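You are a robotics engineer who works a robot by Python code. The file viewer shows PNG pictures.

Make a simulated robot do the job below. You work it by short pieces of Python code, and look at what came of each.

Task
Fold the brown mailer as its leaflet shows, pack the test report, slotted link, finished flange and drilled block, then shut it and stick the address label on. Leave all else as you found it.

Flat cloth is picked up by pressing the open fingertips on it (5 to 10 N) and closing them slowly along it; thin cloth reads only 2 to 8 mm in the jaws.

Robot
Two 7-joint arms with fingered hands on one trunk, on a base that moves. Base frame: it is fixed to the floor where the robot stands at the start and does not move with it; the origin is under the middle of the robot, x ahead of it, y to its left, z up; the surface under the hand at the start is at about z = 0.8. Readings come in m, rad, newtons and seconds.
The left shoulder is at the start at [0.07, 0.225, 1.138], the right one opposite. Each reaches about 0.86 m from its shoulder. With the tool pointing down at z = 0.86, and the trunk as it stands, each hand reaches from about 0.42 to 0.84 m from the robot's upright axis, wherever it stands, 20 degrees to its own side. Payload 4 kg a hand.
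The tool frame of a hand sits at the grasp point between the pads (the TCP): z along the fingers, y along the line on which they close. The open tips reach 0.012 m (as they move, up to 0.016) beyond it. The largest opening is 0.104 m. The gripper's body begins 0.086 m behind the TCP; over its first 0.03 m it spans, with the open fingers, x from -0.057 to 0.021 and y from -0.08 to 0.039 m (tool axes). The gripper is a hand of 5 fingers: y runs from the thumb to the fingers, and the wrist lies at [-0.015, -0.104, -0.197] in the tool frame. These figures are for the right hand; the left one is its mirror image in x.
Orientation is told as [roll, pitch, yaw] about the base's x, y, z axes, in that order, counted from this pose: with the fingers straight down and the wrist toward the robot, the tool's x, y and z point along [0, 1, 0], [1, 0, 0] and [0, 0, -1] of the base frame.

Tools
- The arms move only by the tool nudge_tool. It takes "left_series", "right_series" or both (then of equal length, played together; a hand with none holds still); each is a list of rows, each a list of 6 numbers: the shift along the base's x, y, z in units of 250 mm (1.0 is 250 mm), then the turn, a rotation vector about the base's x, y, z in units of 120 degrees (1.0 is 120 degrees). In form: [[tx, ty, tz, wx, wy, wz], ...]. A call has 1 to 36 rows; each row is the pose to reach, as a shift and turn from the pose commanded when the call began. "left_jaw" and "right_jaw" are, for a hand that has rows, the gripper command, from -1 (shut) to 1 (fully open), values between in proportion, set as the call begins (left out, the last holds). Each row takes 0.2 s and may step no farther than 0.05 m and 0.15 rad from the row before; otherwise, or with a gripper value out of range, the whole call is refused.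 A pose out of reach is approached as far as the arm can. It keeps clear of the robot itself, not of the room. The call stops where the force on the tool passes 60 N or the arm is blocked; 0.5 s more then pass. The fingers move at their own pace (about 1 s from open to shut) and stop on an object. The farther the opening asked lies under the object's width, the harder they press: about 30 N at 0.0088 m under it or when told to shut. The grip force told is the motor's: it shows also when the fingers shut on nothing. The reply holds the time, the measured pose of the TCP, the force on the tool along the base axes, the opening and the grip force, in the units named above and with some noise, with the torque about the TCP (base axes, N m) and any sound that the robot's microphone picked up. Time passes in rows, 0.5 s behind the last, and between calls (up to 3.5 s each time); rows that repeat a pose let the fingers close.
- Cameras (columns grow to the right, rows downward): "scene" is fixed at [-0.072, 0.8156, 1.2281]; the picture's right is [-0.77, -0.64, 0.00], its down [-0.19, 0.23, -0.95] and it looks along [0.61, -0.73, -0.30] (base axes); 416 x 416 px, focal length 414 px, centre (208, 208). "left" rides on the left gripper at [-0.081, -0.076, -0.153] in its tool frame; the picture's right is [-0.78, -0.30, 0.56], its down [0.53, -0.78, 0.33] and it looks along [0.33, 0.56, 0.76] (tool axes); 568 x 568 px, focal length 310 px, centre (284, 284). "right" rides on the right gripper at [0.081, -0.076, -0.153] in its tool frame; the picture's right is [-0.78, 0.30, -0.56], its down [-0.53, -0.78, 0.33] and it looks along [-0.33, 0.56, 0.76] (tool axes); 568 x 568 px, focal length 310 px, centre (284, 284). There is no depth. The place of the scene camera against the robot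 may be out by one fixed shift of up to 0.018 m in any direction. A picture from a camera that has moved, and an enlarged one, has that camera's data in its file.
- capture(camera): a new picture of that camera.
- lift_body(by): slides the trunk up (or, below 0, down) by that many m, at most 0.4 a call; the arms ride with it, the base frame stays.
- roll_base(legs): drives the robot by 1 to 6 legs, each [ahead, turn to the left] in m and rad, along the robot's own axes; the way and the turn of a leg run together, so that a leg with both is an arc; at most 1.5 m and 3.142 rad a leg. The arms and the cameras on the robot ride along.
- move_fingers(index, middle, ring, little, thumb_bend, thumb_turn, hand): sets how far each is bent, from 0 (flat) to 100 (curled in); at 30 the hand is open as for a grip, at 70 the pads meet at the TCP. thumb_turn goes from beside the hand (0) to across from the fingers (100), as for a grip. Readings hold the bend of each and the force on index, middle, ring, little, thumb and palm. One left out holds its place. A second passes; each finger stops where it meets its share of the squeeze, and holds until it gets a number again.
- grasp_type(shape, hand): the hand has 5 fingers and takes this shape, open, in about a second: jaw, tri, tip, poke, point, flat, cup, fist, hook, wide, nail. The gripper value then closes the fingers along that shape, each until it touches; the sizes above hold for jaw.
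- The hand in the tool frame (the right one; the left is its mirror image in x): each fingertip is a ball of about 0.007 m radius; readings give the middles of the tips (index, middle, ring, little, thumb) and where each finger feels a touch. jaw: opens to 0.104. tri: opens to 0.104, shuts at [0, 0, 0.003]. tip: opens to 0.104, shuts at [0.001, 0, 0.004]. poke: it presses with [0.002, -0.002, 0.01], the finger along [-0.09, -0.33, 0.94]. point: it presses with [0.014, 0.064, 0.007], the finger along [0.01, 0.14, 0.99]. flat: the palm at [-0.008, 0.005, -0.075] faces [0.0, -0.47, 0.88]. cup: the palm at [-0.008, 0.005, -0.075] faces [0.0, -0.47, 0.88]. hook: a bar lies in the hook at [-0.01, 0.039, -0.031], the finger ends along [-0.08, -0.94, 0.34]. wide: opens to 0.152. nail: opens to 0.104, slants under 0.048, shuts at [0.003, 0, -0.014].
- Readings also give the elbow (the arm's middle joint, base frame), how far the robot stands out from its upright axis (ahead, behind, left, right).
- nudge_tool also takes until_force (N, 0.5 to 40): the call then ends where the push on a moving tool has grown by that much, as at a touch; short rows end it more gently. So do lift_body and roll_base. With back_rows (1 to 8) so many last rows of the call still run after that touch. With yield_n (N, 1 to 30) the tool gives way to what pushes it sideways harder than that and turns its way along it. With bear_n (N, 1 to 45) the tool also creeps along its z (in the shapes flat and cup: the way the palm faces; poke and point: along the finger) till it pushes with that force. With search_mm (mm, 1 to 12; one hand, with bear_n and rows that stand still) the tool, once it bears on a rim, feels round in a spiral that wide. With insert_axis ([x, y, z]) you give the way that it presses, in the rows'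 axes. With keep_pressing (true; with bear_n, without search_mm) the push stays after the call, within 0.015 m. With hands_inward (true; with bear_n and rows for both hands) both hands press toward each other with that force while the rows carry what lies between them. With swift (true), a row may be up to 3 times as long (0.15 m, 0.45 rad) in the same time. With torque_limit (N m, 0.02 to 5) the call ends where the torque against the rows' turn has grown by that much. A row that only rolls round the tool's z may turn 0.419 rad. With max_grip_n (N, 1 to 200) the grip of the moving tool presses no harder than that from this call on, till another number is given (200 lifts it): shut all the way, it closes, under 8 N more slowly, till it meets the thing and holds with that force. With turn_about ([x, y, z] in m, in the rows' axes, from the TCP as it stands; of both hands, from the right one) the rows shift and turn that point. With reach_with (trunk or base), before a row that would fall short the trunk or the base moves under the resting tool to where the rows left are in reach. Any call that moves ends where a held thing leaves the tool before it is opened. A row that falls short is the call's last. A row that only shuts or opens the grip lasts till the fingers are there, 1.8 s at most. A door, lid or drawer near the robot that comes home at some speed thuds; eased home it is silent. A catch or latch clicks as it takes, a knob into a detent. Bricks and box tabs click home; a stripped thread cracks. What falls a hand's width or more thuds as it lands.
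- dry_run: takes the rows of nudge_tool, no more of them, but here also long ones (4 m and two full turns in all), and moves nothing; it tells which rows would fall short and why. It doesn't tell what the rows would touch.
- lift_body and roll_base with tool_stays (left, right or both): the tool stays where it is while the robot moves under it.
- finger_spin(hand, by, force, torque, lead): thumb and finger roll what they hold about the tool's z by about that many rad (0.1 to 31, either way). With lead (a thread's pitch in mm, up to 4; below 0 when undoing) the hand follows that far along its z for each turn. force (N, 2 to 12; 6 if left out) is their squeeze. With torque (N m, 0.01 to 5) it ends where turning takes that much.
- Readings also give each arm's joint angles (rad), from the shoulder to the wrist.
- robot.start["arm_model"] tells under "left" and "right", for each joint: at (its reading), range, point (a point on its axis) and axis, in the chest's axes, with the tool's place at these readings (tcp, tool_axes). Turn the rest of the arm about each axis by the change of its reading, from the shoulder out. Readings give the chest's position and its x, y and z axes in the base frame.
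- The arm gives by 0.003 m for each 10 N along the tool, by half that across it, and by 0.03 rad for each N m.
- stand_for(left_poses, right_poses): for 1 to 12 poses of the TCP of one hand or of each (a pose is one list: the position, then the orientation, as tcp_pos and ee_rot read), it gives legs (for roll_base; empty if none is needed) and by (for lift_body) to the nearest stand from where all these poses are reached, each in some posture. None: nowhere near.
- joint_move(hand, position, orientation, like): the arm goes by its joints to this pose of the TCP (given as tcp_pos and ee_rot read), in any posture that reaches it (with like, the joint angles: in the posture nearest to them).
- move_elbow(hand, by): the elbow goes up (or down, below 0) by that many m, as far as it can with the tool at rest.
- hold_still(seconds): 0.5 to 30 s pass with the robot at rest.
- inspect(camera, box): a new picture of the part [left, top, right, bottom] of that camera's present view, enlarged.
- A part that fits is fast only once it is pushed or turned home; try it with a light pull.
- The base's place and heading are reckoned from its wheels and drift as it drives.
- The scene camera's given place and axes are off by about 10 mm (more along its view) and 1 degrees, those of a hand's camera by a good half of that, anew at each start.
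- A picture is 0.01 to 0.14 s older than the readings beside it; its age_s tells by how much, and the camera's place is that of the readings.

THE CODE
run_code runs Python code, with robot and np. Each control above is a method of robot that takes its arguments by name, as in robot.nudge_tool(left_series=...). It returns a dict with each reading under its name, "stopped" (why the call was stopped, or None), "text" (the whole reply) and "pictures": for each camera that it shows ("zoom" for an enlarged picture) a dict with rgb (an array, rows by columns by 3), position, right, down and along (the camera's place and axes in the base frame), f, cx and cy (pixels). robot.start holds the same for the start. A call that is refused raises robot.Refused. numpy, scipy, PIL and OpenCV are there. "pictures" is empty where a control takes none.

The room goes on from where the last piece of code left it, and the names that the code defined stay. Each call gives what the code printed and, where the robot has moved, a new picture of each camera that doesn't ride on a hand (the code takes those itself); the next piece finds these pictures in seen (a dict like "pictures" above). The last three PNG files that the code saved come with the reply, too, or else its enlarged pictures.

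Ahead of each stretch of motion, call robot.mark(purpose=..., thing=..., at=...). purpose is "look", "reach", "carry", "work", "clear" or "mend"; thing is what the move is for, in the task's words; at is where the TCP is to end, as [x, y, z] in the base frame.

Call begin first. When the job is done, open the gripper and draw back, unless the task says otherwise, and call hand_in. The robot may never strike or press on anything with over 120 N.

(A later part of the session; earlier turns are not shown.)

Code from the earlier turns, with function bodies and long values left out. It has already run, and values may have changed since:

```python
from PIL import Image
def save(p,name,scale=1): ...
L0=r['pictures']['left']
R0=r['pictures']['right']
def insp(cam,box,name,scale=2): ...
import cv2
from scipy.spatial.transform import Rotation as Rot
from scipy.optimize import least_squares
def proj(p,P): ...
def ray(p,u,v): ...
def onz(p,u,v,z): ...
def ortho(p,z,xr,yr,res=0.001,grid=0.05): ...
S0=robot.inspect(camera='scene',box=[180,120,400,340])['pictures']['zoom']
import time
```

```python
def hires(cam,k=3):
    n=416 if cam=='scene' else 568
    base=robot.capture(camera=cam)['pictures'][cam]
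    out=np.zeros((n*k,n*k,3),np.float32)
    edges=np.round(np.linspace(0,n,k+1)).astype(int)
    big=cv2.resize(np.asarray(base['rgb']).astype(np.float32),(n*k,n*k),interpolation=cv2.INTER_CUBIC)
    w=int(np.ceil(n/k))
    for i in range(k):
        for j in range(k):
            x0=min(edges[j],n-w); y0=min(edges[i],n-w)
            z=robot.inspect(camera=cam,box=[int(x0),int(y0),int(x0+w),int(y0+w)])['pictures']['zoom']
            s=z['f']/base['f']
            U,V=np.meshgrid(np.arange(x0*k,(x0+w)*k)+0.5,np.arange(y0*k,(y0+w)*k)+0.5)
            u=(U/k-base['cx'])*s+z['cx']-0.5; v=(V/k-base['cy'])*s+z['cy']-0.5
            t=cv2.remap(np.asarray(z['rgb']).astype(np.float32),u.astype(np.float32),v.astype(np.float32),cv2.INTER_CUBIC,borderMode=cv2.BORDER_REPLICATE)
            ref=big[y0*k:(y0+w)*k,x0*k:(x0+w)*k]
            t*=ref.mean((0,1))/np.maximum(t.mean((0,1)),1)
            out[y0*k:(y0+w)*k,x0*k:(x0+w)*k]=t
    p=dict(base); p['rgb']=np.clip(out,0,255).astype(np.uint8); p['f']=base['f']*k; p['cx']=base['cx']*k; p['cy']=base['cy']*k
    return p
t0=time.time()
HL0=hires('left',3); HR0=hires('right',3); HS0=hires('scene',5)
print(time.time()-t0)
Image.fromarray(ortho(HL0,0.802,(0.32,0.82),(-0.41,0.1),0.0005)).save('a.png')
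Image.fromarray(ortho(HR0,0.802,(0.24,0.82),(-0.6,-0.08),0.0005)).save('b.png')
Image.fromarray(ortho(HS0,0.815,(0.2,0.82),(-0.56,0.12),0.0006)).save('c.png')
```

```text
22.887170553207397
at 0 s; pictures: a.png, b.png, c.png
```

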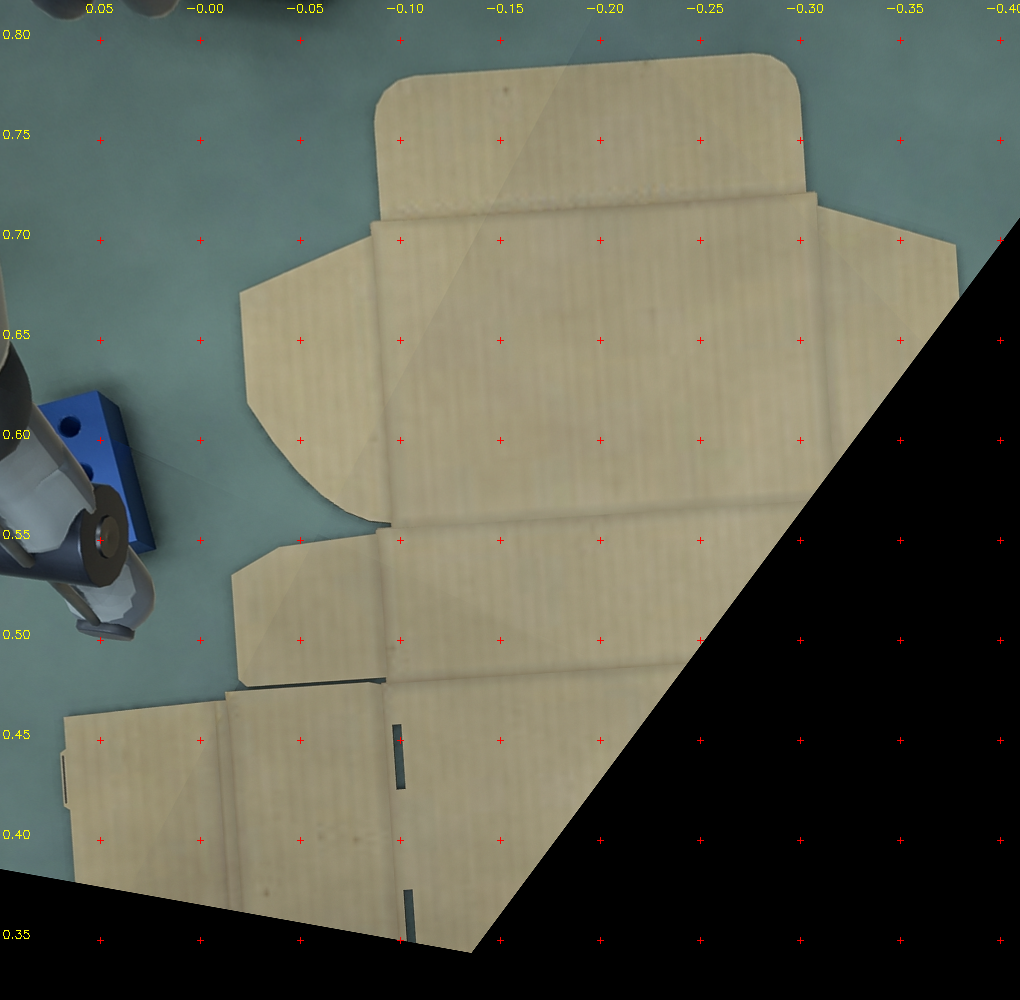

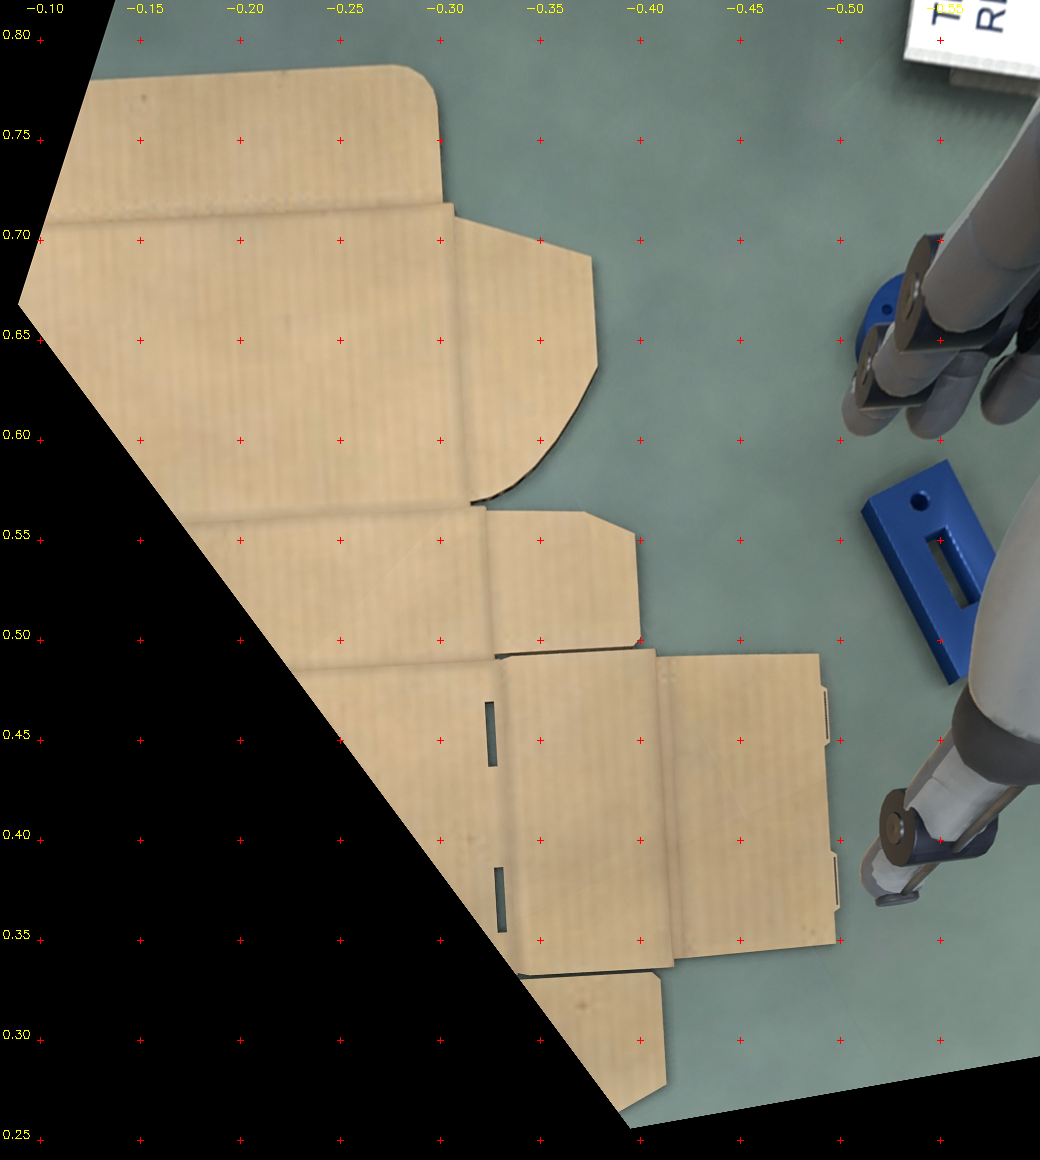

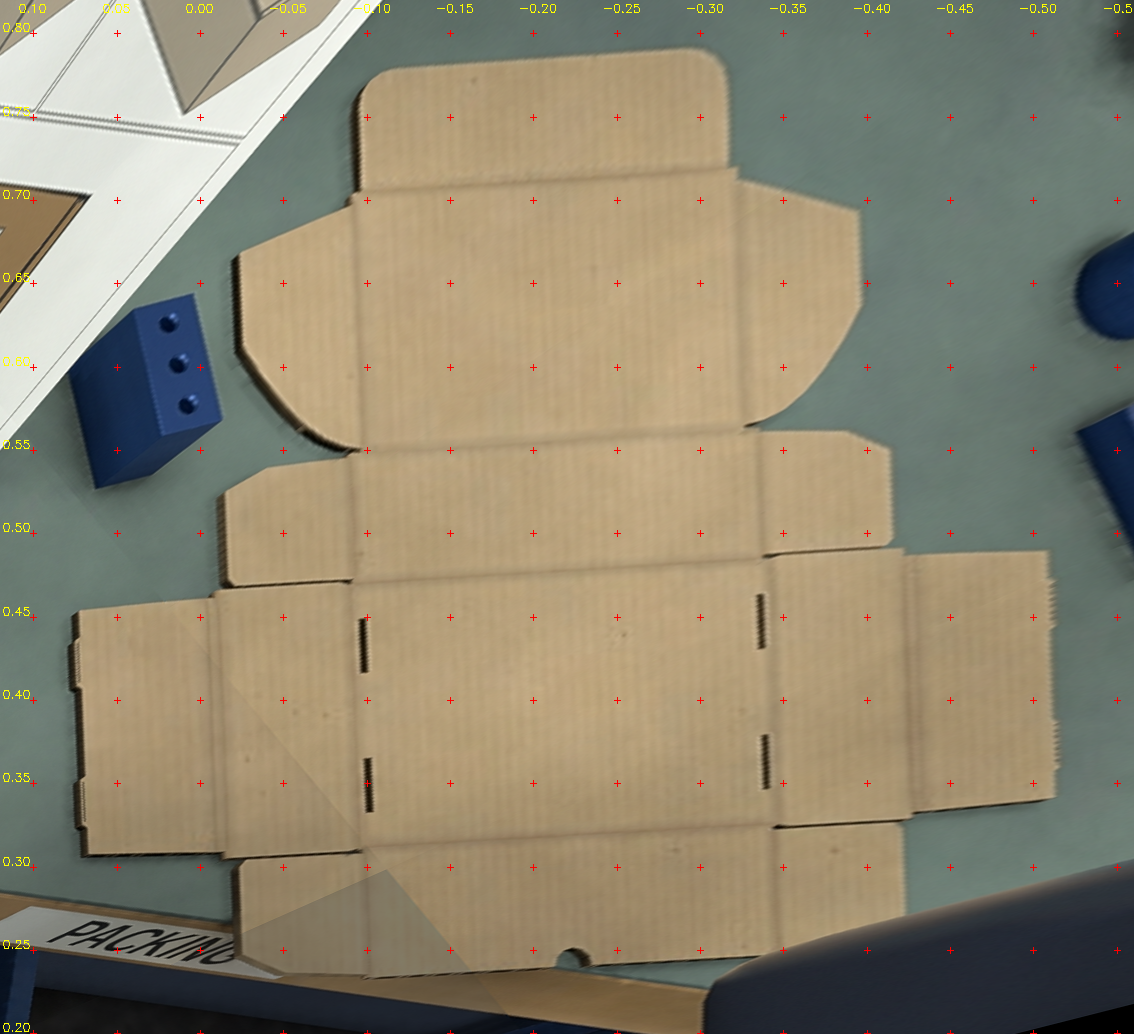

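```python
def o2px(p,z,x1,y1,res,j,i): return proj(p,[x1-i*res,y1-j*res,z])
# name:(sign_u, sign_v)
obsL={('lid',1,1):(371,222),('lid',1,-1):(817,192),('lf1',1,1):(240,293),('lf1',1,-1):(956,244),('lf2',1,1):(247,403),('ear1',1,1):(232,575),('ear2',1,1):(279,547),('sw',1,1):(226,692),('iw',1,1):(64,717),('s1',1,1):(397,724.5),('s2',1,1):(401,789),('s2',-1,1):(408,890),('bw',1,1):(376,529),('dot',1,1):(506,90)}
obsR={('lid',1,-1):(454,203),('lf1',1,-1):(591.5,256),('lf2',1,-1):(598,366),('bw',1,-1):(486,506),('ear2',1,-1):(585,511.5),('ear1',1,-1):(635,534),('sw',1,-1):(655.5,649),('sw',-1,-1):(674.5,966),('iw',1,-1):(819,653.5),('iw',-1,-1):(836,943.5),('s1',1,-1):(489.5,702),('s2',1,-1):(493,766),('s2',-1,-1):(498.5,867.5),('s1',-1,-1):(502,932),('ear1',-1,-1):(666.5,1084),('dot',1,1):(144,98)}
obsS={('lid',1,1):(353,193),('lid',1,-1):(738,167),('lf1',1,1):(240,254),('lf1',1,-1):(859,211),('lf2',1,-1):(863,302),('ear1',1,1):(225,493),('ear2',1,1):(266,468),('ear2',1,-1):(847,431),('ear1',1,-1):(890,449),('sw',1,1):(216,591),('sw',-1,1):(226,857),('sw',1,-1):(904,548),('sw',-1,-1):(913,818),('iw',1,1):(79,611),('iw',-1,1):(88,853),('iw',1,-1):(1048,550),('iw',-1,-1):(1056,797),('s1',1,1):(363,618),('s2',1,1):(365,672),('s2',-1,1):(368,758),('s1',-1,1):(370,812),('s1',1,-1):(760,594),('s2',1,-1):(762,648),('s2',-1,-1):(765,735),('s1',-1,-1):(767,789),('dot',1,1):(474,80)}
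OB=[]
for k,v in obsL.items(): OB.append((0,k,o2px(HL0,0.802,0.82,0.1,0.0005,*v)))
for k,v in obsR.items(): OB.append((1,k,o2px(HR0,0.802,0.82,-0.08,0.0005,*v)))
for k,v in obsS.items(): OB.append((2,k,o2px(HS0,0.815,0.82,0.12,0.0006,*v)))
names=['lid','lf1','lf2','ear1','ear2','sw','iw','s1','s2','bw','dot']
init=[(0.31,0.11),(0.28,0.18),(0.23,0.18),(0.14,0.19),(0.15,0.17),(0.08,0.2),(0.072,0.28),(0.058,0.113),(0.025,0.113),(0.155,0.117),(0.37,0.04)]
def corr(p,e):
    # e: shift (camera axes), rotvec (camera axes)
    q=dict(p); M=np.stack([p['right'],p['down'],p['along']],1)
    U,_,Vt=np.linalg.svd(M); M=U@Vt
    q['position']=p['position']+M@e[:3]; M2=M@Rot.from_rotvec(e[3:6]).as_matrix()
    q['right'],q['down'],q['along']=M2.T; return q
cams0=[HL0,HR0,HS0]
def res(x):
    cx,cy,th,z=x[:4]; sh=x[4:26].reshape(-1,2); E=x[26:].reshape(3,6)
    cs=[corr(c,e) for c,e in zip(cams0,E)]; r=[]
    for ci,(n,su,sv),uv in OB:
        u,v=sh[names.index(n)]*[su,sv]
        P=[cx+u*np.cos(th)-v*np.sin(th),cy+u*np.sin(th)+v*np.cos(th),z]
        r+=list((proj(cs[ci],P)-uv)/1.0)
    r+=list(E[0,:3]/0.003)+list(E[0,3:]/0.006)+list(E[1,:3]/0.003)+list(E[1,3:]/0.006)+list(E[2,:3]/0.012)+list(E[2,3:]/0.012)
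    r.append((z-0.802)/0.01)
    return np.array(r)
x0=np.r_[0.405,-0.215,0.06,0.802,np.ravel(init),np.zeros(18)]
s=least_squares(res,x0); x=s.x
np.set_printoptions(precision=4,suppress=True,linewidth=150)
print(x[:4],np.degrees(x[2])); print(dict(zip(names,np.round(x[4:26].reshape(-1,2),4).tolist()))); print(x[26:].reshape(3,6)); print(np.abs(s.fun[:-19]).max(),s.fun[:-19].std())
print(np.sqrt(np.diag(np.linalg.inv(s.jac.T@s.jac)))[:4])
E0=x[26:].reshape(3,6).copy(); B0=x[:4].copy()
```

```text
[ 0.4065 -0.2143  0.0598  0.8007] 3.4290457525067635
{'lid': [0.3106, 0.1123], 'lf1': [0.2796, 0.18], 'lf2': [0.2245, 0.1802], 'ear1': [0.1384, 0.1937], 'ear2': [0.1509, 0.1693], 'sw': [0.0798, 0.201], 'iw': [0.0729, 0.2828], 's1': [0.0579, 0.116], 's2': [0.0255, 0.116], 'bw': [0.1566, 0.1199], 'dot': [0.3719, 0.0403]}
[[-0.0019  0.0008 -0.0001  0.0017  0.0012  0.007 ]
 [ 0.0008  0.001   0.0011  0.005   0.0046 -0.0022]
 [ 0.003  -0.0009  0.0058 -0.0123 -0.0101 -0.0014]]
1.5692142183515898 0.3689278716834407
[0.0023 0.0022 0.0037 0.0037]
at 0 s; pictures: none, as the robot has not moved
```

```python
insp('scene',[200,45,310,155],'a.png',2.2)
insp('right',[210,370,310,470],'b.png',1.5)
insp('right',[275,200,395,320],'c.png',1.5)
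HS0c=corr(HS0,E0[2]); HL0c=corr(HL0,E0[0]); HR0c=corr(HR0,E0[1])
```

```text
at 0 s; pictures: a.png, b.png, c.png
```

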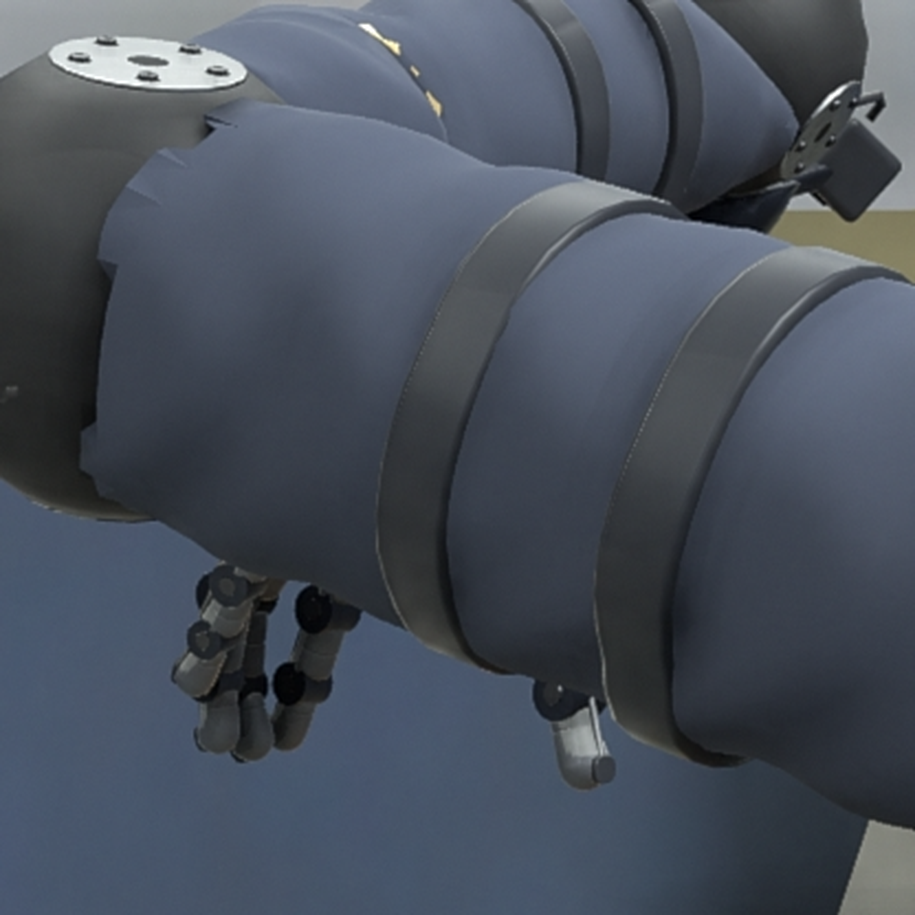

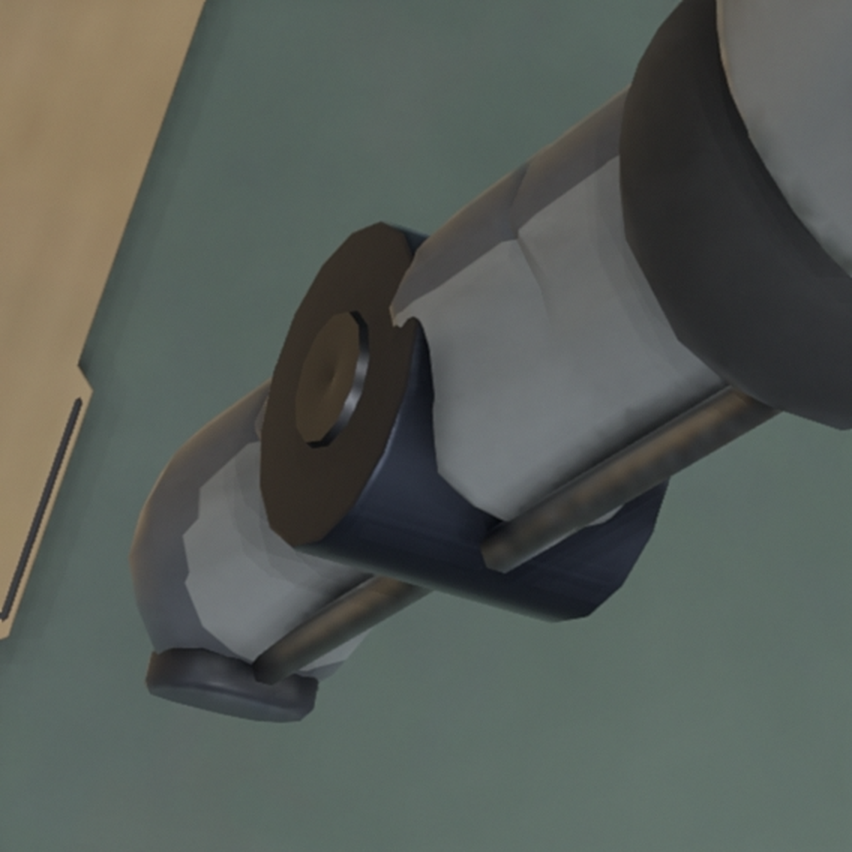

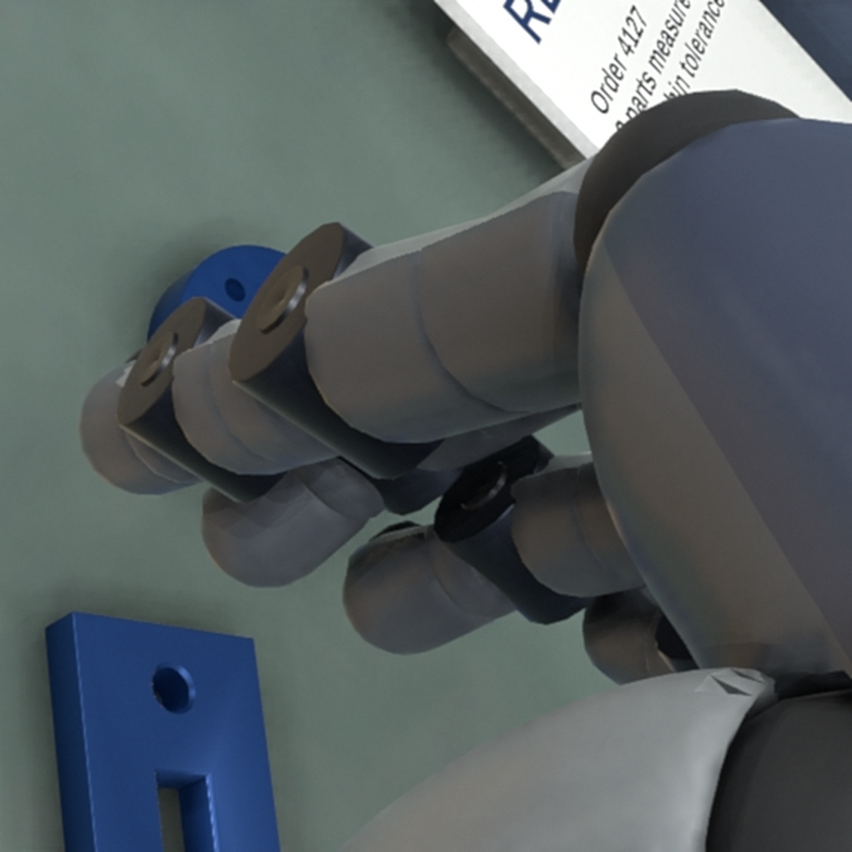

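```python
ZT=0.7985
Image.fromarray(ortho(HS0c,ZT,(0.1,1.1),(-0.85,0.75),0.00125,0.1)).save('a.png')
Image.fromarray(ortho(HL0c,ZT,(0.3,1.1),(-0.6,0.75),0.00125,0.1)).save('b.png')
save(HS0,'c.png',0.5)
```

```text
at 0 s; pictures: a.png, b.png, c.png
```

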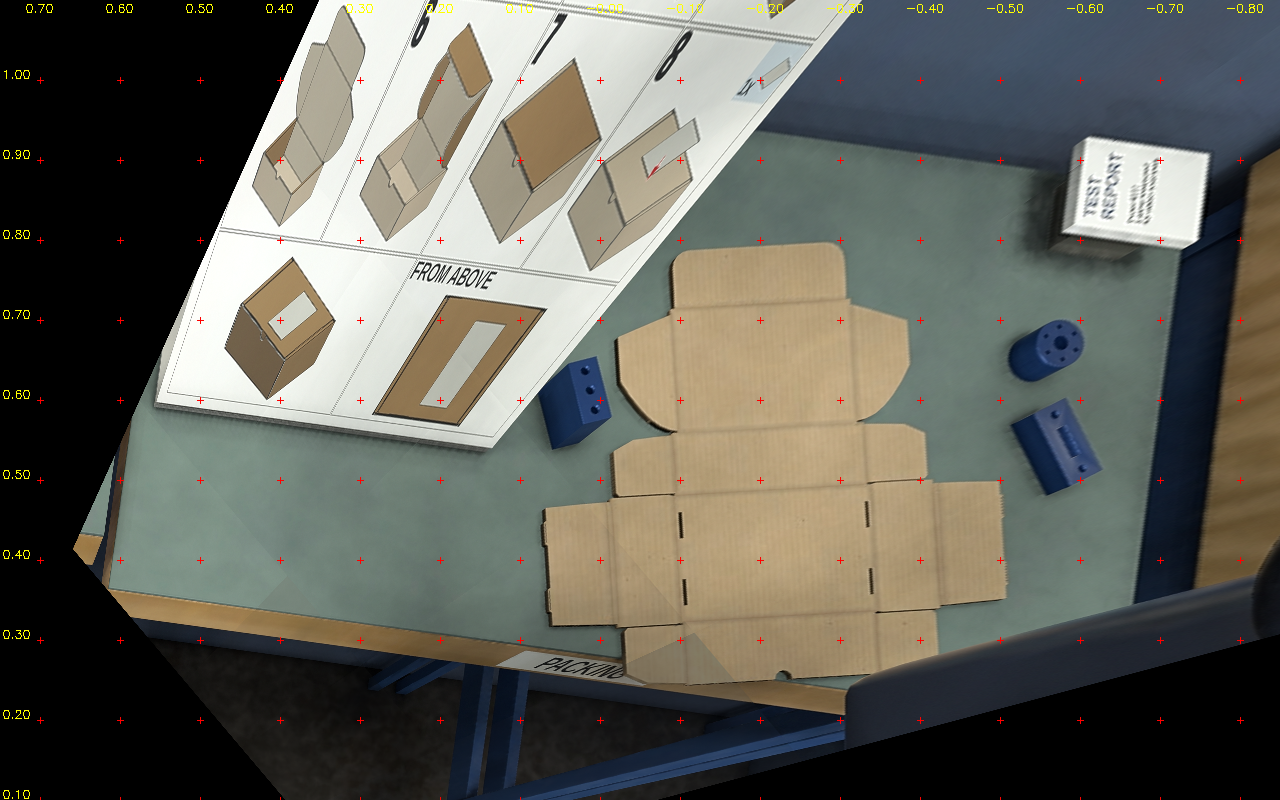

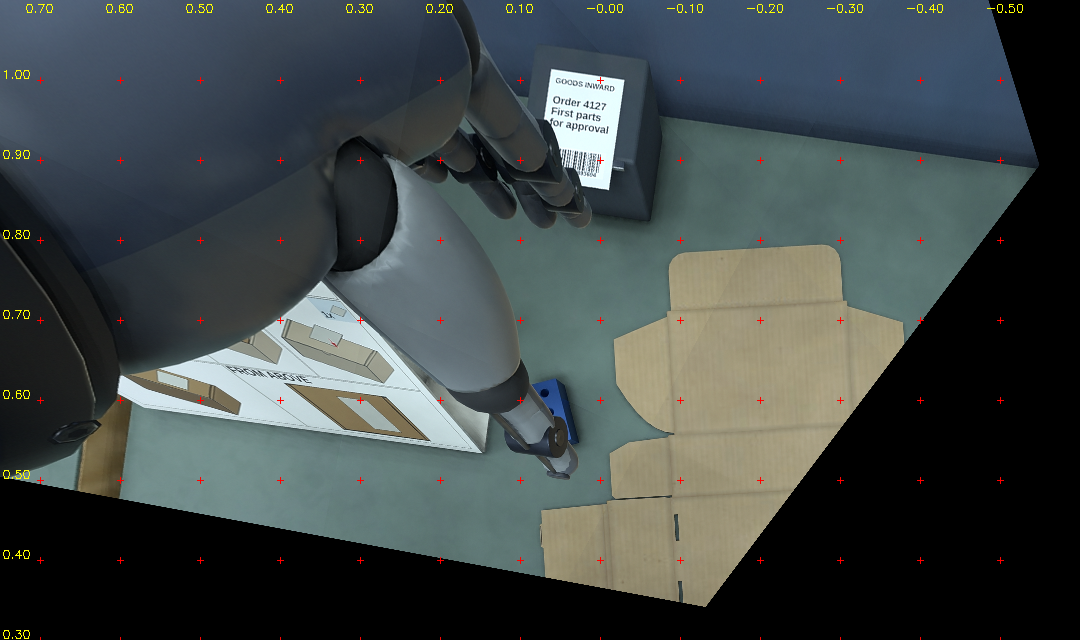

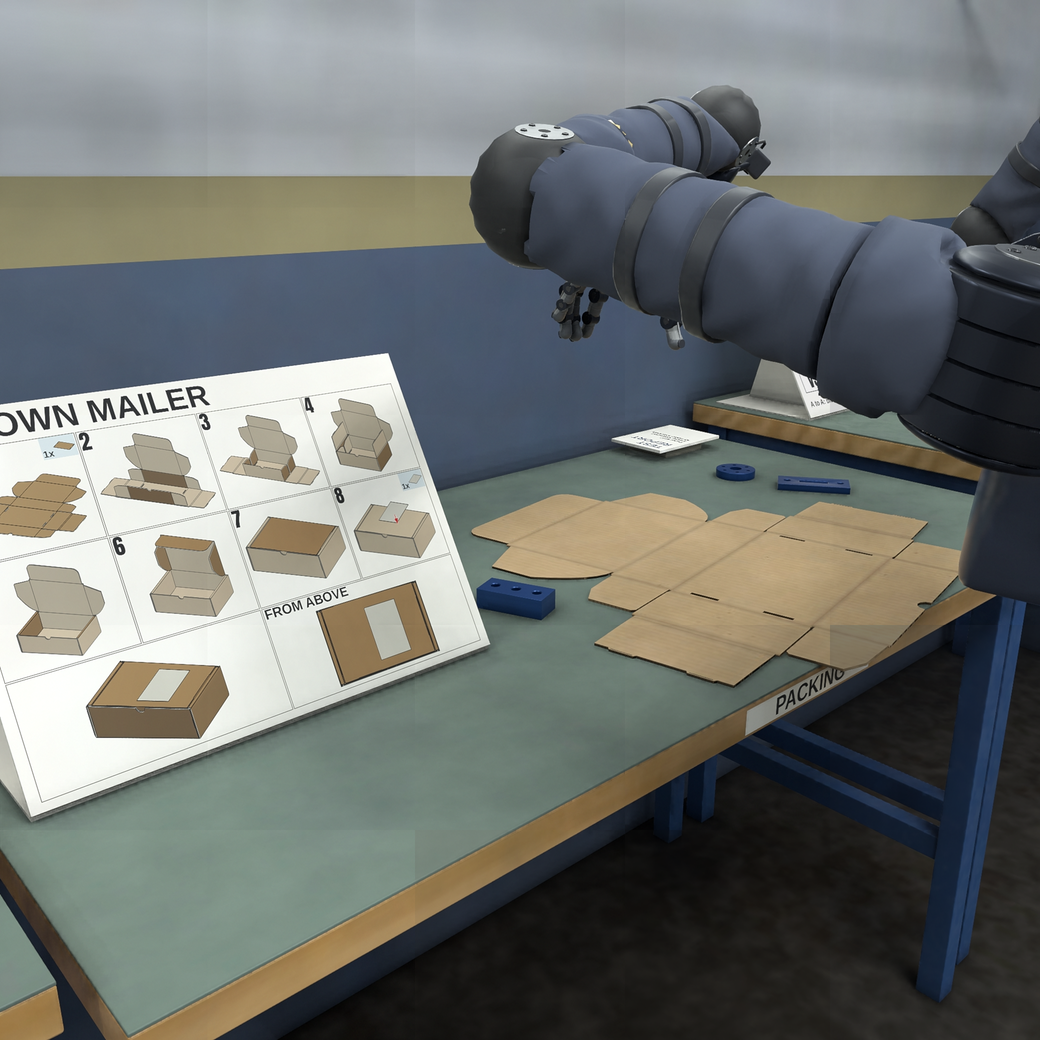

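```python
AM=robot.start['arm_model']
R0T=np.array([[0,1,0],[1,0,0],[0,0,-1]],float).T
def rpy2R(r): return Rot.from_euler('xyz',r).as_matrix()@R0T
def R2rpy(R): return Rot.from_matrix(R@R0T.T).as_euler('xyz')
def Rz(a): return Rot.from_rotvec([0,0,a]).as_matrix()
def Ry(a): return Rot.from_rotvec([0,a,0]).as_matrix()
def Rx(a): return Rot.from_rotvec([a,0,0]).as_matrix()
D=np.radians
def rodr(ax,a):
    K=np.array([[0,-ax[2],ax[1]],[ax[2],0,-ax[0]],[-ax[1],ax[0],0]]); return np.eye(3)+np.sin(a)*K+(1-np.cos(a))*K@K
_A={h:dict(at=np.array(AM[h]['at']),pt=np.array(AM[h]['point']),ax=np.array(AM[h]['axis'])/np.linalg.norm(AM[h]['axis'],axis=1)[:,None],rg=np.array(AM[h]['range']),tcp=np.array(AM[h]['tcp']),R=Rot.from_matrix(np.array(AM[h]['tool_axes']).T).as_matrix()) for h in ('left','right')}
def fk(h,q):
    A=_A[h]; R=np.eye(3); t=np.zeros(3); P=[];X=[]
    for i in range(7):
        P.append(R@A['pt'][i]+t); X.append(R@A['ax'][i])
        r=rodr(A['ax'][i],q[i]-A['at'][i]); t=t+R@(A['pt'][i]-r@A['pt'][i]); R=R@r
    return R@A['tcp']+t,R@A['R'],np.array(P),np.array(X)
def ik(h,p,R,q0,it=60,center=0.0):
    A=_A[h]; q=np.array(q0,float); lo,hi=A['rg'].T; mid=(lo+hi)/2; hw=(hi-lo)/2
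    for k in range(it):
        t,Rr,P,X=fk(h,q); e=np.r_[p-t,0.2*Rot.from_matrix(R@Rr.T).as_rotvec()]
        if np.linalg.norm(e)<2e-4 and (center==0 or k>25): break
        J=np.r_[np.cross(X,t-P).T,0.2*X.T]
        Jp=J.T@np.linalg.inv(J@J.T+1e-4*np.eye(6)); dq=Jp@e
        if center and k<25: dq+=(np.eye(7)-Jp@J)@(-center*((q-mid)/hw)**5)
        n=np.abs(dq).max(); 
        if n>0.4: dq*=0.4/n
        q=np.clip(q+dq,lo,hi)
    t,Rr,P,X=fk(h,q); e=np.r_[p-t,0.2*Rot.from_matrix(R@Rr.T).as_rotvec()]
    return q,np.linalg.norm(e),np.minimum(q-lo,hi-q).min(),P
def ikbest(h,p,R,n=8,seed=0):
    rng=np.random.default_rng(seed); out=[]
    seeds=[[0.5,0.6,0,1.5,0,0,0]]+[rng.uniform(*_A[h]['rg'].T)*0.8 for _ in range(n)]
    for q0 in seeds:
        q,e,m,P=ik(h,p,R,q0,center=0.5)
        if e<2e-3: out.append((m,q,P))
    out.sort(key=lambda a:-a[0]); return out
# poses in box frame (z from table)
def pose(u,v,z,yaw=0,pitch=0,roll=0): return np.array([u,v,z]),Rz(D(yaw))@Ry(D(-pitch))@R0T@Rz(D(roll))
tests={'L front flat':('left',pose(-0.14,0.06,0,0,90)),'L front flat yaw':('left',pose(-0.14,0.06,0,-30,75)),'L front up':('left',pose(-0.078,0.06,0.06)),'L front over':('left',pose(-0.045,0.06,0.05,0,-30)),
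'R press':('right',pose(0.02,-0.05,0.01,60,0)),'R side start':('right',pose(0,-0.38,0.0,90,0)),'R side end':('right',pose(0,-0.12,0.03,90,0)),'R lid':('right',pose(0.25,-0.28,0.0,90,0)),'R lid up':('right',pose(0.08,-0.15,0.16,60,70)),'R report':('right',pose(0.33,-0.36,0.02,0,70))}
for Dd,dz,dv in [(0.55,0,0),(0.62,0,0),(0.62,-0.1,0),(0.55,0.1,0),(0.6,0,-0.15)]:
    print('D',Dd,dz,dv)
    for n,(h,(p,R)) in tests.items():
        o=ikbest(h,p+[Dd,dv,0.8-1.138-dz],R,4)
        print('  ',n,(round(o[0][0],2),np.round(o[0][1],2),np.round(o[0][2][3]+[0,0,1.138+dz],2)) if o else None)
```

```text
D 0.55 0 0
   L front flat (np.float64(0.53), array([-0.29,  0.13, -0.65,  1.53,  0.5 ,  1.18, -0.7 ]), array([-0.01,  0.26,  0.82]))
   L front flat yaw (np.float64(0.68), array([-0.37,  0.37, -0.48,  1.83,  0.18,  0.62, -0.05]), array([-0.03,  0.34,  0.84]))
   L front up (np.float64(0.11), array([ 0.39,  0.05, -0.57,  2.14, -0.11, -1.89,  0.53]), array([0.21, 0.23, 0.84]))
   L front over (np.float64(0.41), array([ 1.29,  0.44, -1.38,  1.61,  1.21, -1.59,  1.13]), array([0.37, 0.35, 1.06]))
   R press (np.float64(0.92), array([ 0.96,  0.52, -1.08,  1.55,  1.17, -1.07, -0.2 ]), array([ 0.32, -0.37,  0.98]))
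   R side start (np.float64(0.68), array([ 1.25,  0.96, -1.5 ,  1.03, -0.96,  1.33,  1.47]), array([ 0.26, -0.48,  1.08]))
   R side end (np.float64(0.82), array([ 1.15,  0.67, -1.25,  1.44, -1.39,  1.17,  2.18]), array([ 0.32, -0.41,  1.03]))
   R lid None
   R lid up (np.float64(1.15), array([ 0.86,  0.85, -1.1 ,  1.36,  0.25,  0.77,  0.94]), array([ 0.25, -0.46,  0.99]))
   R report None
D 0.62 0 0
   L front flat (np.float64(0.49), array([-0.12,  0.09, -0.61,  1.41,  0.54,  1.12, -0.66]), array([0.05, 0.24, 0.81]))
   L front flat yaw (np.float64(0.73), array([-0.17,  0.33, -0.48,  1.7 ,  0.18,  0.56,  0.04]), array([0.03, 0.32, 0.82]))
   L front up (np.float64(0.24), array([ 0.64,  0.2 , -0.69,  1.9 ,  0.15, -1.76,  0.73]), array([0.28, 0.28, 0.89]))
   L front over (np.float64(0.37), array([ 1.23,  0.29, -1.2 ,  1.27,  1.08, -1.64,  0.88]), array([0.37, 0.3 , 1.04]))
   R press (np.float64(0.78), array([ 1.07,  0.38, -1.09,  1.19,  1.29, -1.04, -0.43]), array([ 0.35, -0.33,  1.  ]))
   R side start (np.float64(0.31), array([ 1.32,  0.58, -1.53,  0.34, -0.92,  1.53,  1.23]), array([ 0.35, -0.39,  1.07]))
   R side end (np.float64(0.77), array([ 1.23,  0.48, -1.27,  1.04, -1.31,  1.24,  1.98]), array([ 0.36, -0.36,  1.04]))
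   R lid None
   R lid up (np.float64(0.93), array([ 1.02,  0.65, -1.18,  0.97,  0.19,  0.92,  1.04]), array([ 0.31, -0.41,  1.  ]))
   R report None
D 0.62 -0.1 0
   L front flat (np.float64(0.49), array([-0.19,  0.09, -0.57,  1.8 ,  0.61,  0.83, -0.84]), array([0.02, 0.24, 0.71]))
   L front flat yaw (np.float64(0.48), array([-0.2 ,  0.34, -0.4 ,  2.04,  0.17,  0.25,  0.07]), array([0.03, 0.33, 0.73]))
   L front up (np.float64(0.17), array([ 1.12,  0.4 , -0.98,  1.93,  0.63, -1.83,  1.08]), array([0.35, 0.34, 0.91]))
   L front over (np.float64(0.4), array([ 1.57,  0.33, -1.46,  1.29,  1.44, -1.61,  0.95]), array([0.39, 0.31, 1.04]))
   R press (np.float64(0.82), array([ 1.25,  0.42, -1.1 ,  1.28,  1.38, -1.17, -0.32]), array([ 0.37, -0.34,  0.95]))
   R side start (np.float64(0.43), array([ 1.51,  0.72, -1.61,  0.6 , -0.89,  1.58,  1.43]), array([ 0.33, -0.43,  1.02]))
   R side end (np.float64(0.68), array([ 1.42,  0.52, -1.32,  1.11, -1.21,  1.33,  2.09]), array([ 0.36, -0.37,  1.  ]))
   R lid None
   R lid up (np.float64(1.12), array([ 1.21,  0.77, -1.27,  1.16,  0.26,  0.77,  1.14]), array([ 0.31, -0.44,  0.95]))
   R report None
D 0.55 0.1 0
   L front flat (np.float64(0.41), array([-0.15,  0.01, -0.61,  1.  ,  0.42,  1.48, -0.5 ]), array([0.04, 0.22, 0.91]))
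   L front flat yaw (np.float64(0.7), array([-0.25,  0.3 , -0.55,  1.4 ,  0.16,  0.92, -0.02]), array([0.01, 0.31, 0.93]))
   L front up (np.float64(0.43), array([ 0.22,  0.14, -0.63,  2.  , -0.14, -1.58,  0.63]), array([0.16, 0.26, 0.92]))
   L front over (np.float64(0.33), array([ 0.83,  0.31, -1.  ,  1.5 ,  0.74, -1.68,  0.9 ]), array([0.31, 0.31, 1.03]))
   R press (np.float64(0.85), array([ 0.81,  0.45, -1.09,  1.37,  1.11, -0.9 , -0.36]), array([ 0.3 , -0.35,  1.04]))
   R side start (np.float64(0.73), array([ 1.07,  0.81, -1.44,  0.76, -0.96,  1.27,  1.27]), array([ 0.28, -0.45,  1.12]))
   R side end (np.float64(0.92), array([ 0.96,  0.58, -1.21,  1.27,  1.68, -1.08, -1.12]), array([ 0.31, -0.39,  1.08]))
   R lid None
   R lid up (np.float64(1.04), array([ 0.73,  0.69, -1.06,  1.08,  0.16,  0.97,  0.86]), array([ 0.25, -0.42,  1.05]))
   R report None
D 0.6 0 -0.15
   L front flat (np.float64(0.27), array([ 0.08, -0.13, -0.99,  1.09,  0.75,  1.35, -0.95]), array([0.11, 0.17, 0.81]))
   L front flat yaw (np.float64(0.45), array([-0.12,  0.05, -0.7 ,  1.57,  0.29,  0.54, -0.35]), array([0.05, 0.23, 0.81]))
   L front up (np.float64(0.24), array([ 0.91, -0.02, -1.1 ,  1.64,  0.23, -1.77,  1.13]), array([0.34, 0.2 , 0.94]))
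   L front over (np.float64(0.32), array([ 1.3 , -0.08, -1.31,  1.  ,  1.09, -1.59,  1.02]), array([0.39, 0.18, 1.06]))
   R press (np.float64(0.94), array([ 1.01,  0.7 , -1.03,  1.31,  1.5 , -1.07, -0.66]), array([ 0.3 , -0.43,  1.01]))
   R side start None
   R side end (np.float64(0.79), array([ 1.42,  0.76, -1.66,  1.03, -0.9 ,  1.22,  1.65]), array([ 0.32, -0.44,  1.1 ]))
   R lid None
   R lid up (np.float64(0.63), array([ 0.87,  0.64, -0.5 ,  0.67, -0.45,  1.33,  1.38]), array([ 0.29, -0.41,  0.98]))
   R report None
at 0 s; pictures: none, as the robot has not moved
```

```python
def tri(obs):
    A=np.zeros((3,3)); b=np.zeros(3)
    for p,(u,v) in obs:
        d=ray(p,u,v); M=np.eye(3)-np.outer(d,d); A+=M; b+=M@p['position']
    P=np.linalg.solve(A,b)
    return P,[float(np.linalg.norm(np.cross(P-p['position'],ray(p,*uv)))) for p,uv in obs]
def onplane(p,u,v,P0,n):
    d=ray(p,u,v); return p['position']+d*((P0-p['position'])@n)/(d@n)
th_t=D(-7.95); tu=np.array([np.cos(th_t),np.sin(th_t),0]); tv=np.array([-np.sin(th_t),np.cos(th_t),0])
Pb=onz(HS0c,489*2,644*2,ZT+0.003); Pt=onplane(HS0c,388*2,354*2,Pb,tv); print(Pb,Pt)
print('leg',onz(HS0c,935*2,997*2,0))
def drive_path(legs,x=0,y=0,h=0):
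    out=[]
    for s,a in legs:
        for k in range(20):
            x+=s/20*np.cos(h+a/40); y+=s/20*np.sin(h+a/40); h+=a/20; out.append((x,y,h))
    return np.array(out)
legs=[[-0.09,1.05],[-0.215,0],[0.0,-0.99]]
pp=drive_path(legs); print(pp[-1])
for x,y,h in pp[::5].tolist()+[pp[19].tolist()]:
    print(np.round([x,y,h],2),(Rz(h)@[0.48,-0.46,0.955]+[x,y,0]).round(2),(Rz(h)@[0.6,-0.08,1.06]+[x,y,0]).round(2))
```

```text
[0.5373 0.1408 0.8015] [0.685  0.1202 1.061 ]
leg [ 0.2811 -0.6088  0.    ]
[-0.1813 -0.2296  0.06  ]
[-0.   -0.    0.05] [ 0.5  -0.43  0.96] [ 0.6  -0.05  1.06]
[-0.03 -0.    0.32] [ 0.57 -0.29  0.96] [0.57 0.11 1.06]
[-0.05 -0.01  0.58] [ 0.61 -0.14  0.95] [0.5  0.25 1.06]
[-0.06 -0.03  0.84] [0.6  0.02 0.95] [0.4  0.36 1.06]
[-0.08 -0.05  1.05] [0.56 0.14 0.96] [0.29 0.43 1.06]
[-0.11 -0.1   1.05] [0.53 0.09 0.96] [0.26 0.38 1.06]
[-0.13 -0.15  1.05] [0.5  0.04 0.96] [0.23 0.34 1.06]
[-0.16 -0.19  1.05] [ 0.48 -0.    0.96] [0.21 0.29 1.06]
[-0.18 -0.23  1.  ] [ 0.47 -0.07  0.96] [0.21 0.23 1.06]
[-0.18 -0.23  0.75] [ 0.48 -0.24  0.96] [0.31 0.12 1.06]
[-0.18 -0.23  0.51] [ 0.46 -0.4   0.95] [ 0.38 -0.01  1.06]
[-0.18 -0.23  0.26] [ 0.4  -0.55  0.96] [ 0.42 -0.15  1.06]
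[-0.07 -0.04  1.05] [0.56 0.14 0.96] [0.29 0.44 1.06]
at 0 s; pictures: none, as the robot has not moved
```

```python
ST={}
def upd(r):
    global ST
    ST={k:v for k,v in r.items() if k not in('pictures',)}; return r
def show(r,hands=('left','right'),extra=False):
    upd(r)
    print('t',r.get('time'),'stopped:',r['stopped'])
    for h in hands:
        print(' ',h,'p',np.round(r[h+'_tcp_pos'],4),'rpy',np.round(np.degrees(r[h+'_ee_rot']),1),'F',r[h+'_ft_force'],'T',r[h+'_ft_torque'],'op',r[h+'_opening'],'g',r[h+'_gripper_force'],'ff',r.get(h+'_finger forces'))
        if extra: print('    q',r[h+'_joint angles'],'elbow',r[h+'_elbow'],'bend',r[h+'_bend'],'\n    tips',r[h+'_fingertips'])
    known=('left_','right_','time','stopped','text','pictures','trunk travel','stands out','chest','robot x')
    for k in r:
        if not k.startswith(known) or 'touch' in k: print('  ',k,':',r[k])
robot.mark(purpose='reach',thing='brown mailer',at=[0.27,-0.67,1.035])
r=robot.lift_body(by=0.07); print(r['text'][:200])
r=robot.roll_base(legs=[[-0.05,1.08],[-0.245,0],[0,-1.02]])
print(r['text']); upd(r); print(r['pictures'].keys())
```

```text
time: 1.4
left_tcp_pos: [0.5347, -0.0838, 1.1412]
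left_ee_rot: [0.003, 0.002, 0.0]
left_ft_force: [-0.4, 0.1, 1.9]
left_ft_torque: [-0.01, 0.02, 0.0]
left_opening: 0.1036
left_gripper_force: 0.1
left_
time: 8.7
left_tcp_pos: [0.3824, -0.2949, 1.1426]
left_ee_rot: [0.001, 0.002, 0.056]
left_ft_force: [-0.2, -0.1, -0.2]
left_ft_torque: [-0.04, 0.0, -0.01]
left_opening: 0.1036
left_gripper_force: 0.1
left_shape: jaw
left_bend: [30.0, 30.0, 30.0, 30.0, 30.0, 97.0]
left_finger forces: [0.1, 0.0, 0.1, 0.0, 0.1, 0.0]
left_fingertips: [[-0.0064, 0.0582, 0.0028], [0.0112, 0.0584, 0.0039], [0.0274, 0.0602, -0.0002], [0.0431, 0.0561, -0.0194], [0.0001, -0.0598, 0.0016]]
left_joint angles: [1.801, 0.086, -1.429, 1.557, -1.988, 1.66, -1.719]
left_elbow: [0.2195, 0.0129, 1.2861]
right_tcp_pos: [0.2865, -0.6693, 1.0354]
right_ee_rot: [0.0, 0.001, 0.057]
right_ft_force: [0.7, 0.6, -0.1]
right_ft_torque: [0.01, -0.01, 0.01]
right_opening: 0.1036
right_gripper_force: 0.1
right_shape: jaw
right_bend: [30.0, 30.0, 30.0, 30.0, 30.0, 97.0]
right_finger forces: [0.0, 0.0, 0.0, 0.1, 0.0, 0.0]
right_fingertips: [[0.0071, 0.057, 0.0023], [-0.0102, 0.059, 0.0035], [-0.0283, 0.0588, 0.0], [-0.0434, 0.0565, -0.0188], [0.0, -0.0589, 0.0015]]
right_joint angles: [-0.129, 2.555, -0.623, 2.129, 0.822, 0.119, 1.499]
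right_elbow: [-0.0112, -0.6494, 1.4728]
trunk travel left (down, up): [-0.703, 0.237]
robot x, y, heading: [-0.1566, -0.2402, 0.056]
stands out: [0.612, 0.27, 0.308, 0.516]
chest position: [-0.157, -0.2398, 1.2079]
chest axes: [[0.9985, 0.0555, -0.0007], [-0.0555, 0.9985, -0.0001], [0.0007, 0.0001, 1.0]]
dict_keys([])
at 9 s; pictures: scene
```

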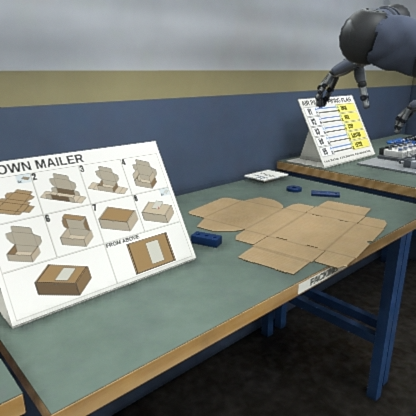

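```python
a_=0.0785; b_=0.1215; TH=0.0022
def mir(P): return [(u,-v) for u,v in P]
def miu(P): return [(-u,v) for u,v in P]
ear=[(0.0812,0.1192),(0.0812,0.1897),(0.0852,0.1937),(0.1384,0.1937),(0.1509,0.1693),(0.1544,0.1192)]
lf=[(0.1585,0.112),(0.1605,0.1225),(0.1665,0.1335),(0.1755,0.145),(0.188,0.156),(0.205,0.168),(0.2245,0.1802),(0.2796,0.180),(0.3035,0.112)]
sw=[(-0.0798,0.1215),(-0.0798,0.2005),(0.0798,0.2005),(0.0798,0.1215)]
sp=[(-0.0755,0.2005),(-0.0755,0.2072),(0.0755,0.2072),(0.0755,0.2005)]
iw=[(-0.0755,0.2072),(-0.0729,0.2828),(-0.057,0.2828),(-0.055,0.2857),(-0.028,0.2857),(-0.026,0.2828),(0.026,0.2828),(0.028,0.2857),(0.055,0.2857),(0.057,0.2828),(0.0729,0.2828),(0.0755,0.2072)]
bw=[(a_,-0.1199),(0.1562,-0.1199),(0.1562,0.1199),(a_,0.1199)]
fw=[(-a_,-0.1199),(-0.1562,-0.1199),(-0.1562,-0.011),(-0.149,-0.008),(-0.1455,0),(-0.149,0.008),(-0.1562,0.011),(-0.1562,0.1199),(-a_,0.1199)]
tk=[(0.310,-0.1068),(0.359,-0.1068),(0.370,-0.104),(0.378,-0.096),(0.381,-0.085),(0.381,0.085),(0.378,0.096),(0.370,0.104),(0.359,0.1068),(0.310,0.1068)]
# name: parent, polygon, hinge point, hinge axis (positive = fold up)
PAN={'base':(None,[(-a_,-b_),(a_,-b_),(a_,b_),(-a_,b_)],None,None),
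'F':('base',fw,(-a_,0),(0,1,0)),'B':('base',bw,(a_,0),(0,-1,0)),
'eFL':('F',miu(ear),(0,0.1192),(1,0,0)),'eFR':('F',mir(miu(ear)),(0,-0.1192),(-1,0,0)),
'eBL':('B',ear,(0,0.1192),(1,0,0)),'eBR':('B',mir(ear),(0,-0.1192),(-1,0,0)),
'lid':('B',[(0.1562,-0.1123),(0.3103,-0.1123),(0.3103,0.1123),(0.1562,0.1123)],(0.1562,0),(0,-1,0)),
'fL':('lid',lf,(0,0.112),(1,0,0)),'fR':('lid',mir(lf),(0,-0.112),(-1,0,0)),'tk':('lid',tk,(0.310,0),(0,-1,0)),
'sL':('base',sw,(0,b_),(1,0,0)),'pL':('sL',sp,(0,0.2005),(1,0,0)),'iL':('pL',iw,(0,0.2072),(1,0,0)),
'sR':('base',mir(sw),(0,-b_),(-1,0,0)),'pR':('sR',mir(sp),(0,-0.2005),(-1,0,0)),'iR':('pR',mir(iw),(0,-0.2072),(-1,0,0))}
SLOTS=[[(su*0.0255,sv*0.1138),(su*0.0579,sv*0.1138),(su*0.0579,sv*0.1182),(su*0.0255,sv*0.1182)] for su in(1,-1) for sv in (1,-1)]
BOX=dict(x=B0[0],y=B0[1],z=B0[3]-TH/2,yaw=np.degrees(B0[2]),roll=0.,pitch=0.,**{k:0. for k in PAN if k!='base'})
def frames(s):
    F={'base':(Rz(D(s['yaw']))@Ry(D(s['pitch']))@Rx(D(s['roll'])),np.array([s['x'],s['y'],s['z']]))}
    for k,(par,_,hp,ax) in PAN.items():
        if par is None: continue
        R,t=F[par]; r=rodr(np.array(ax,float),D(s[k])); c=np.array([hp[0],hp[1],0.])
        F[k]=(R@r,t+R@(c-r@c))
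    return F
def ppt(s,k,u,v,w=0,F=None):
    R,t=(F or frames(s))[k]; return R@np.array([u,v,w])+t
def polys(s,cam=None):
    F=frames(s); out=[]
    for k,(par,P,_,_) in PAN.items():
        R,t=F[k]; w=TH/2
        if cam is not None and (cam['position']-t)@R[:,2]<0: w=-w
        out.append((k,np.array([[u,v,w] for u,v in P])@R.T+t))
        if k=='base':
            for S in SLOTS: out.append(('slot',np.array([[u,v,w] for u,v in S])@R.T+t))
    return out
def overlay(p,s,name,size=1000,crop=None,pts=None,col=(255,0,0)):
    im=np.asarray(p['rgb']).astype(np.uint8); n=im.shape[0]
    if crop is None: crop=[0,0,1,1]
    x0,y0,x1,y1=[int(c*n) for c in crop]; sc=size/max(x1-x0,y1-y0)
    im=cv2.resize(im[y0:y1,x0:x1],None,fx=sc,fy=sc,interpolation=cv2.INTER_CUBIC if sc>1 else cv2.INTER_AREA).copy()
    def px(P): return ((proj(p,P)-[x0,y0])*sc-0.5)
    if s is not None:
        for k,P in polys(s,p):
            if (((P-p['position'])@p['along'])<0.02).any(): continue
            cv2.polylines(im,[np.round(px(P)*16).astype(np.int32)],True,col,1,cv2.LINE_AA,4)
    for P,rad in (pts or []):
        z=(np.array(P)-p['position'])@p['along']
        if z>0.02: cv2.circle(im,tuple(np.round(px(P)*16).astype(int).tolist()),int(16*sc*p['f']*rad/z),(0,255,255),1,cv2.LINE_AA,4)
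    Image.fromarray(im).save(name)
    q=dict(p); q['rgb']=im; q['f']=p['f']*sc; q['cx']=(p['cx']-x0)*sc; q['cy']=(p['cy']-y0)*sc
    return q
EC={'left':E0[0].copy(),'right':E0[1].copy(),'scene':E0[2].copy()}
def cap(cam,k=1):
    p=hires(cam,k) if k>1 else robot.capture(camera=cam)['pictures'][cam]
    q=corr(p,EC[cam]); q['raw']={kk:p[kk] for kk in('position','right','down','along')}; q['cam']=cam; return q
def tips(h,r=None):
    r=r or ST; return np.array(r[h+'_fingertips'])@rpy2R(r[h+'_ee_rot']).T+r[h+'_tcp_pos']
L1=cap('left',3); R1=cap('right',3)
qa=overlay(L1,BOX,'a.png',pts=[(P,0.007) for P in tips('left')]); qb=overlay(R1,BOX,'b.png',pts=[(P,0.007) for P in tips('right')])
insp('scene',[290,20,416,146],'c.png',2.2)
```

```text
at 9 s; pictures: a.png, b.png, c.png
```

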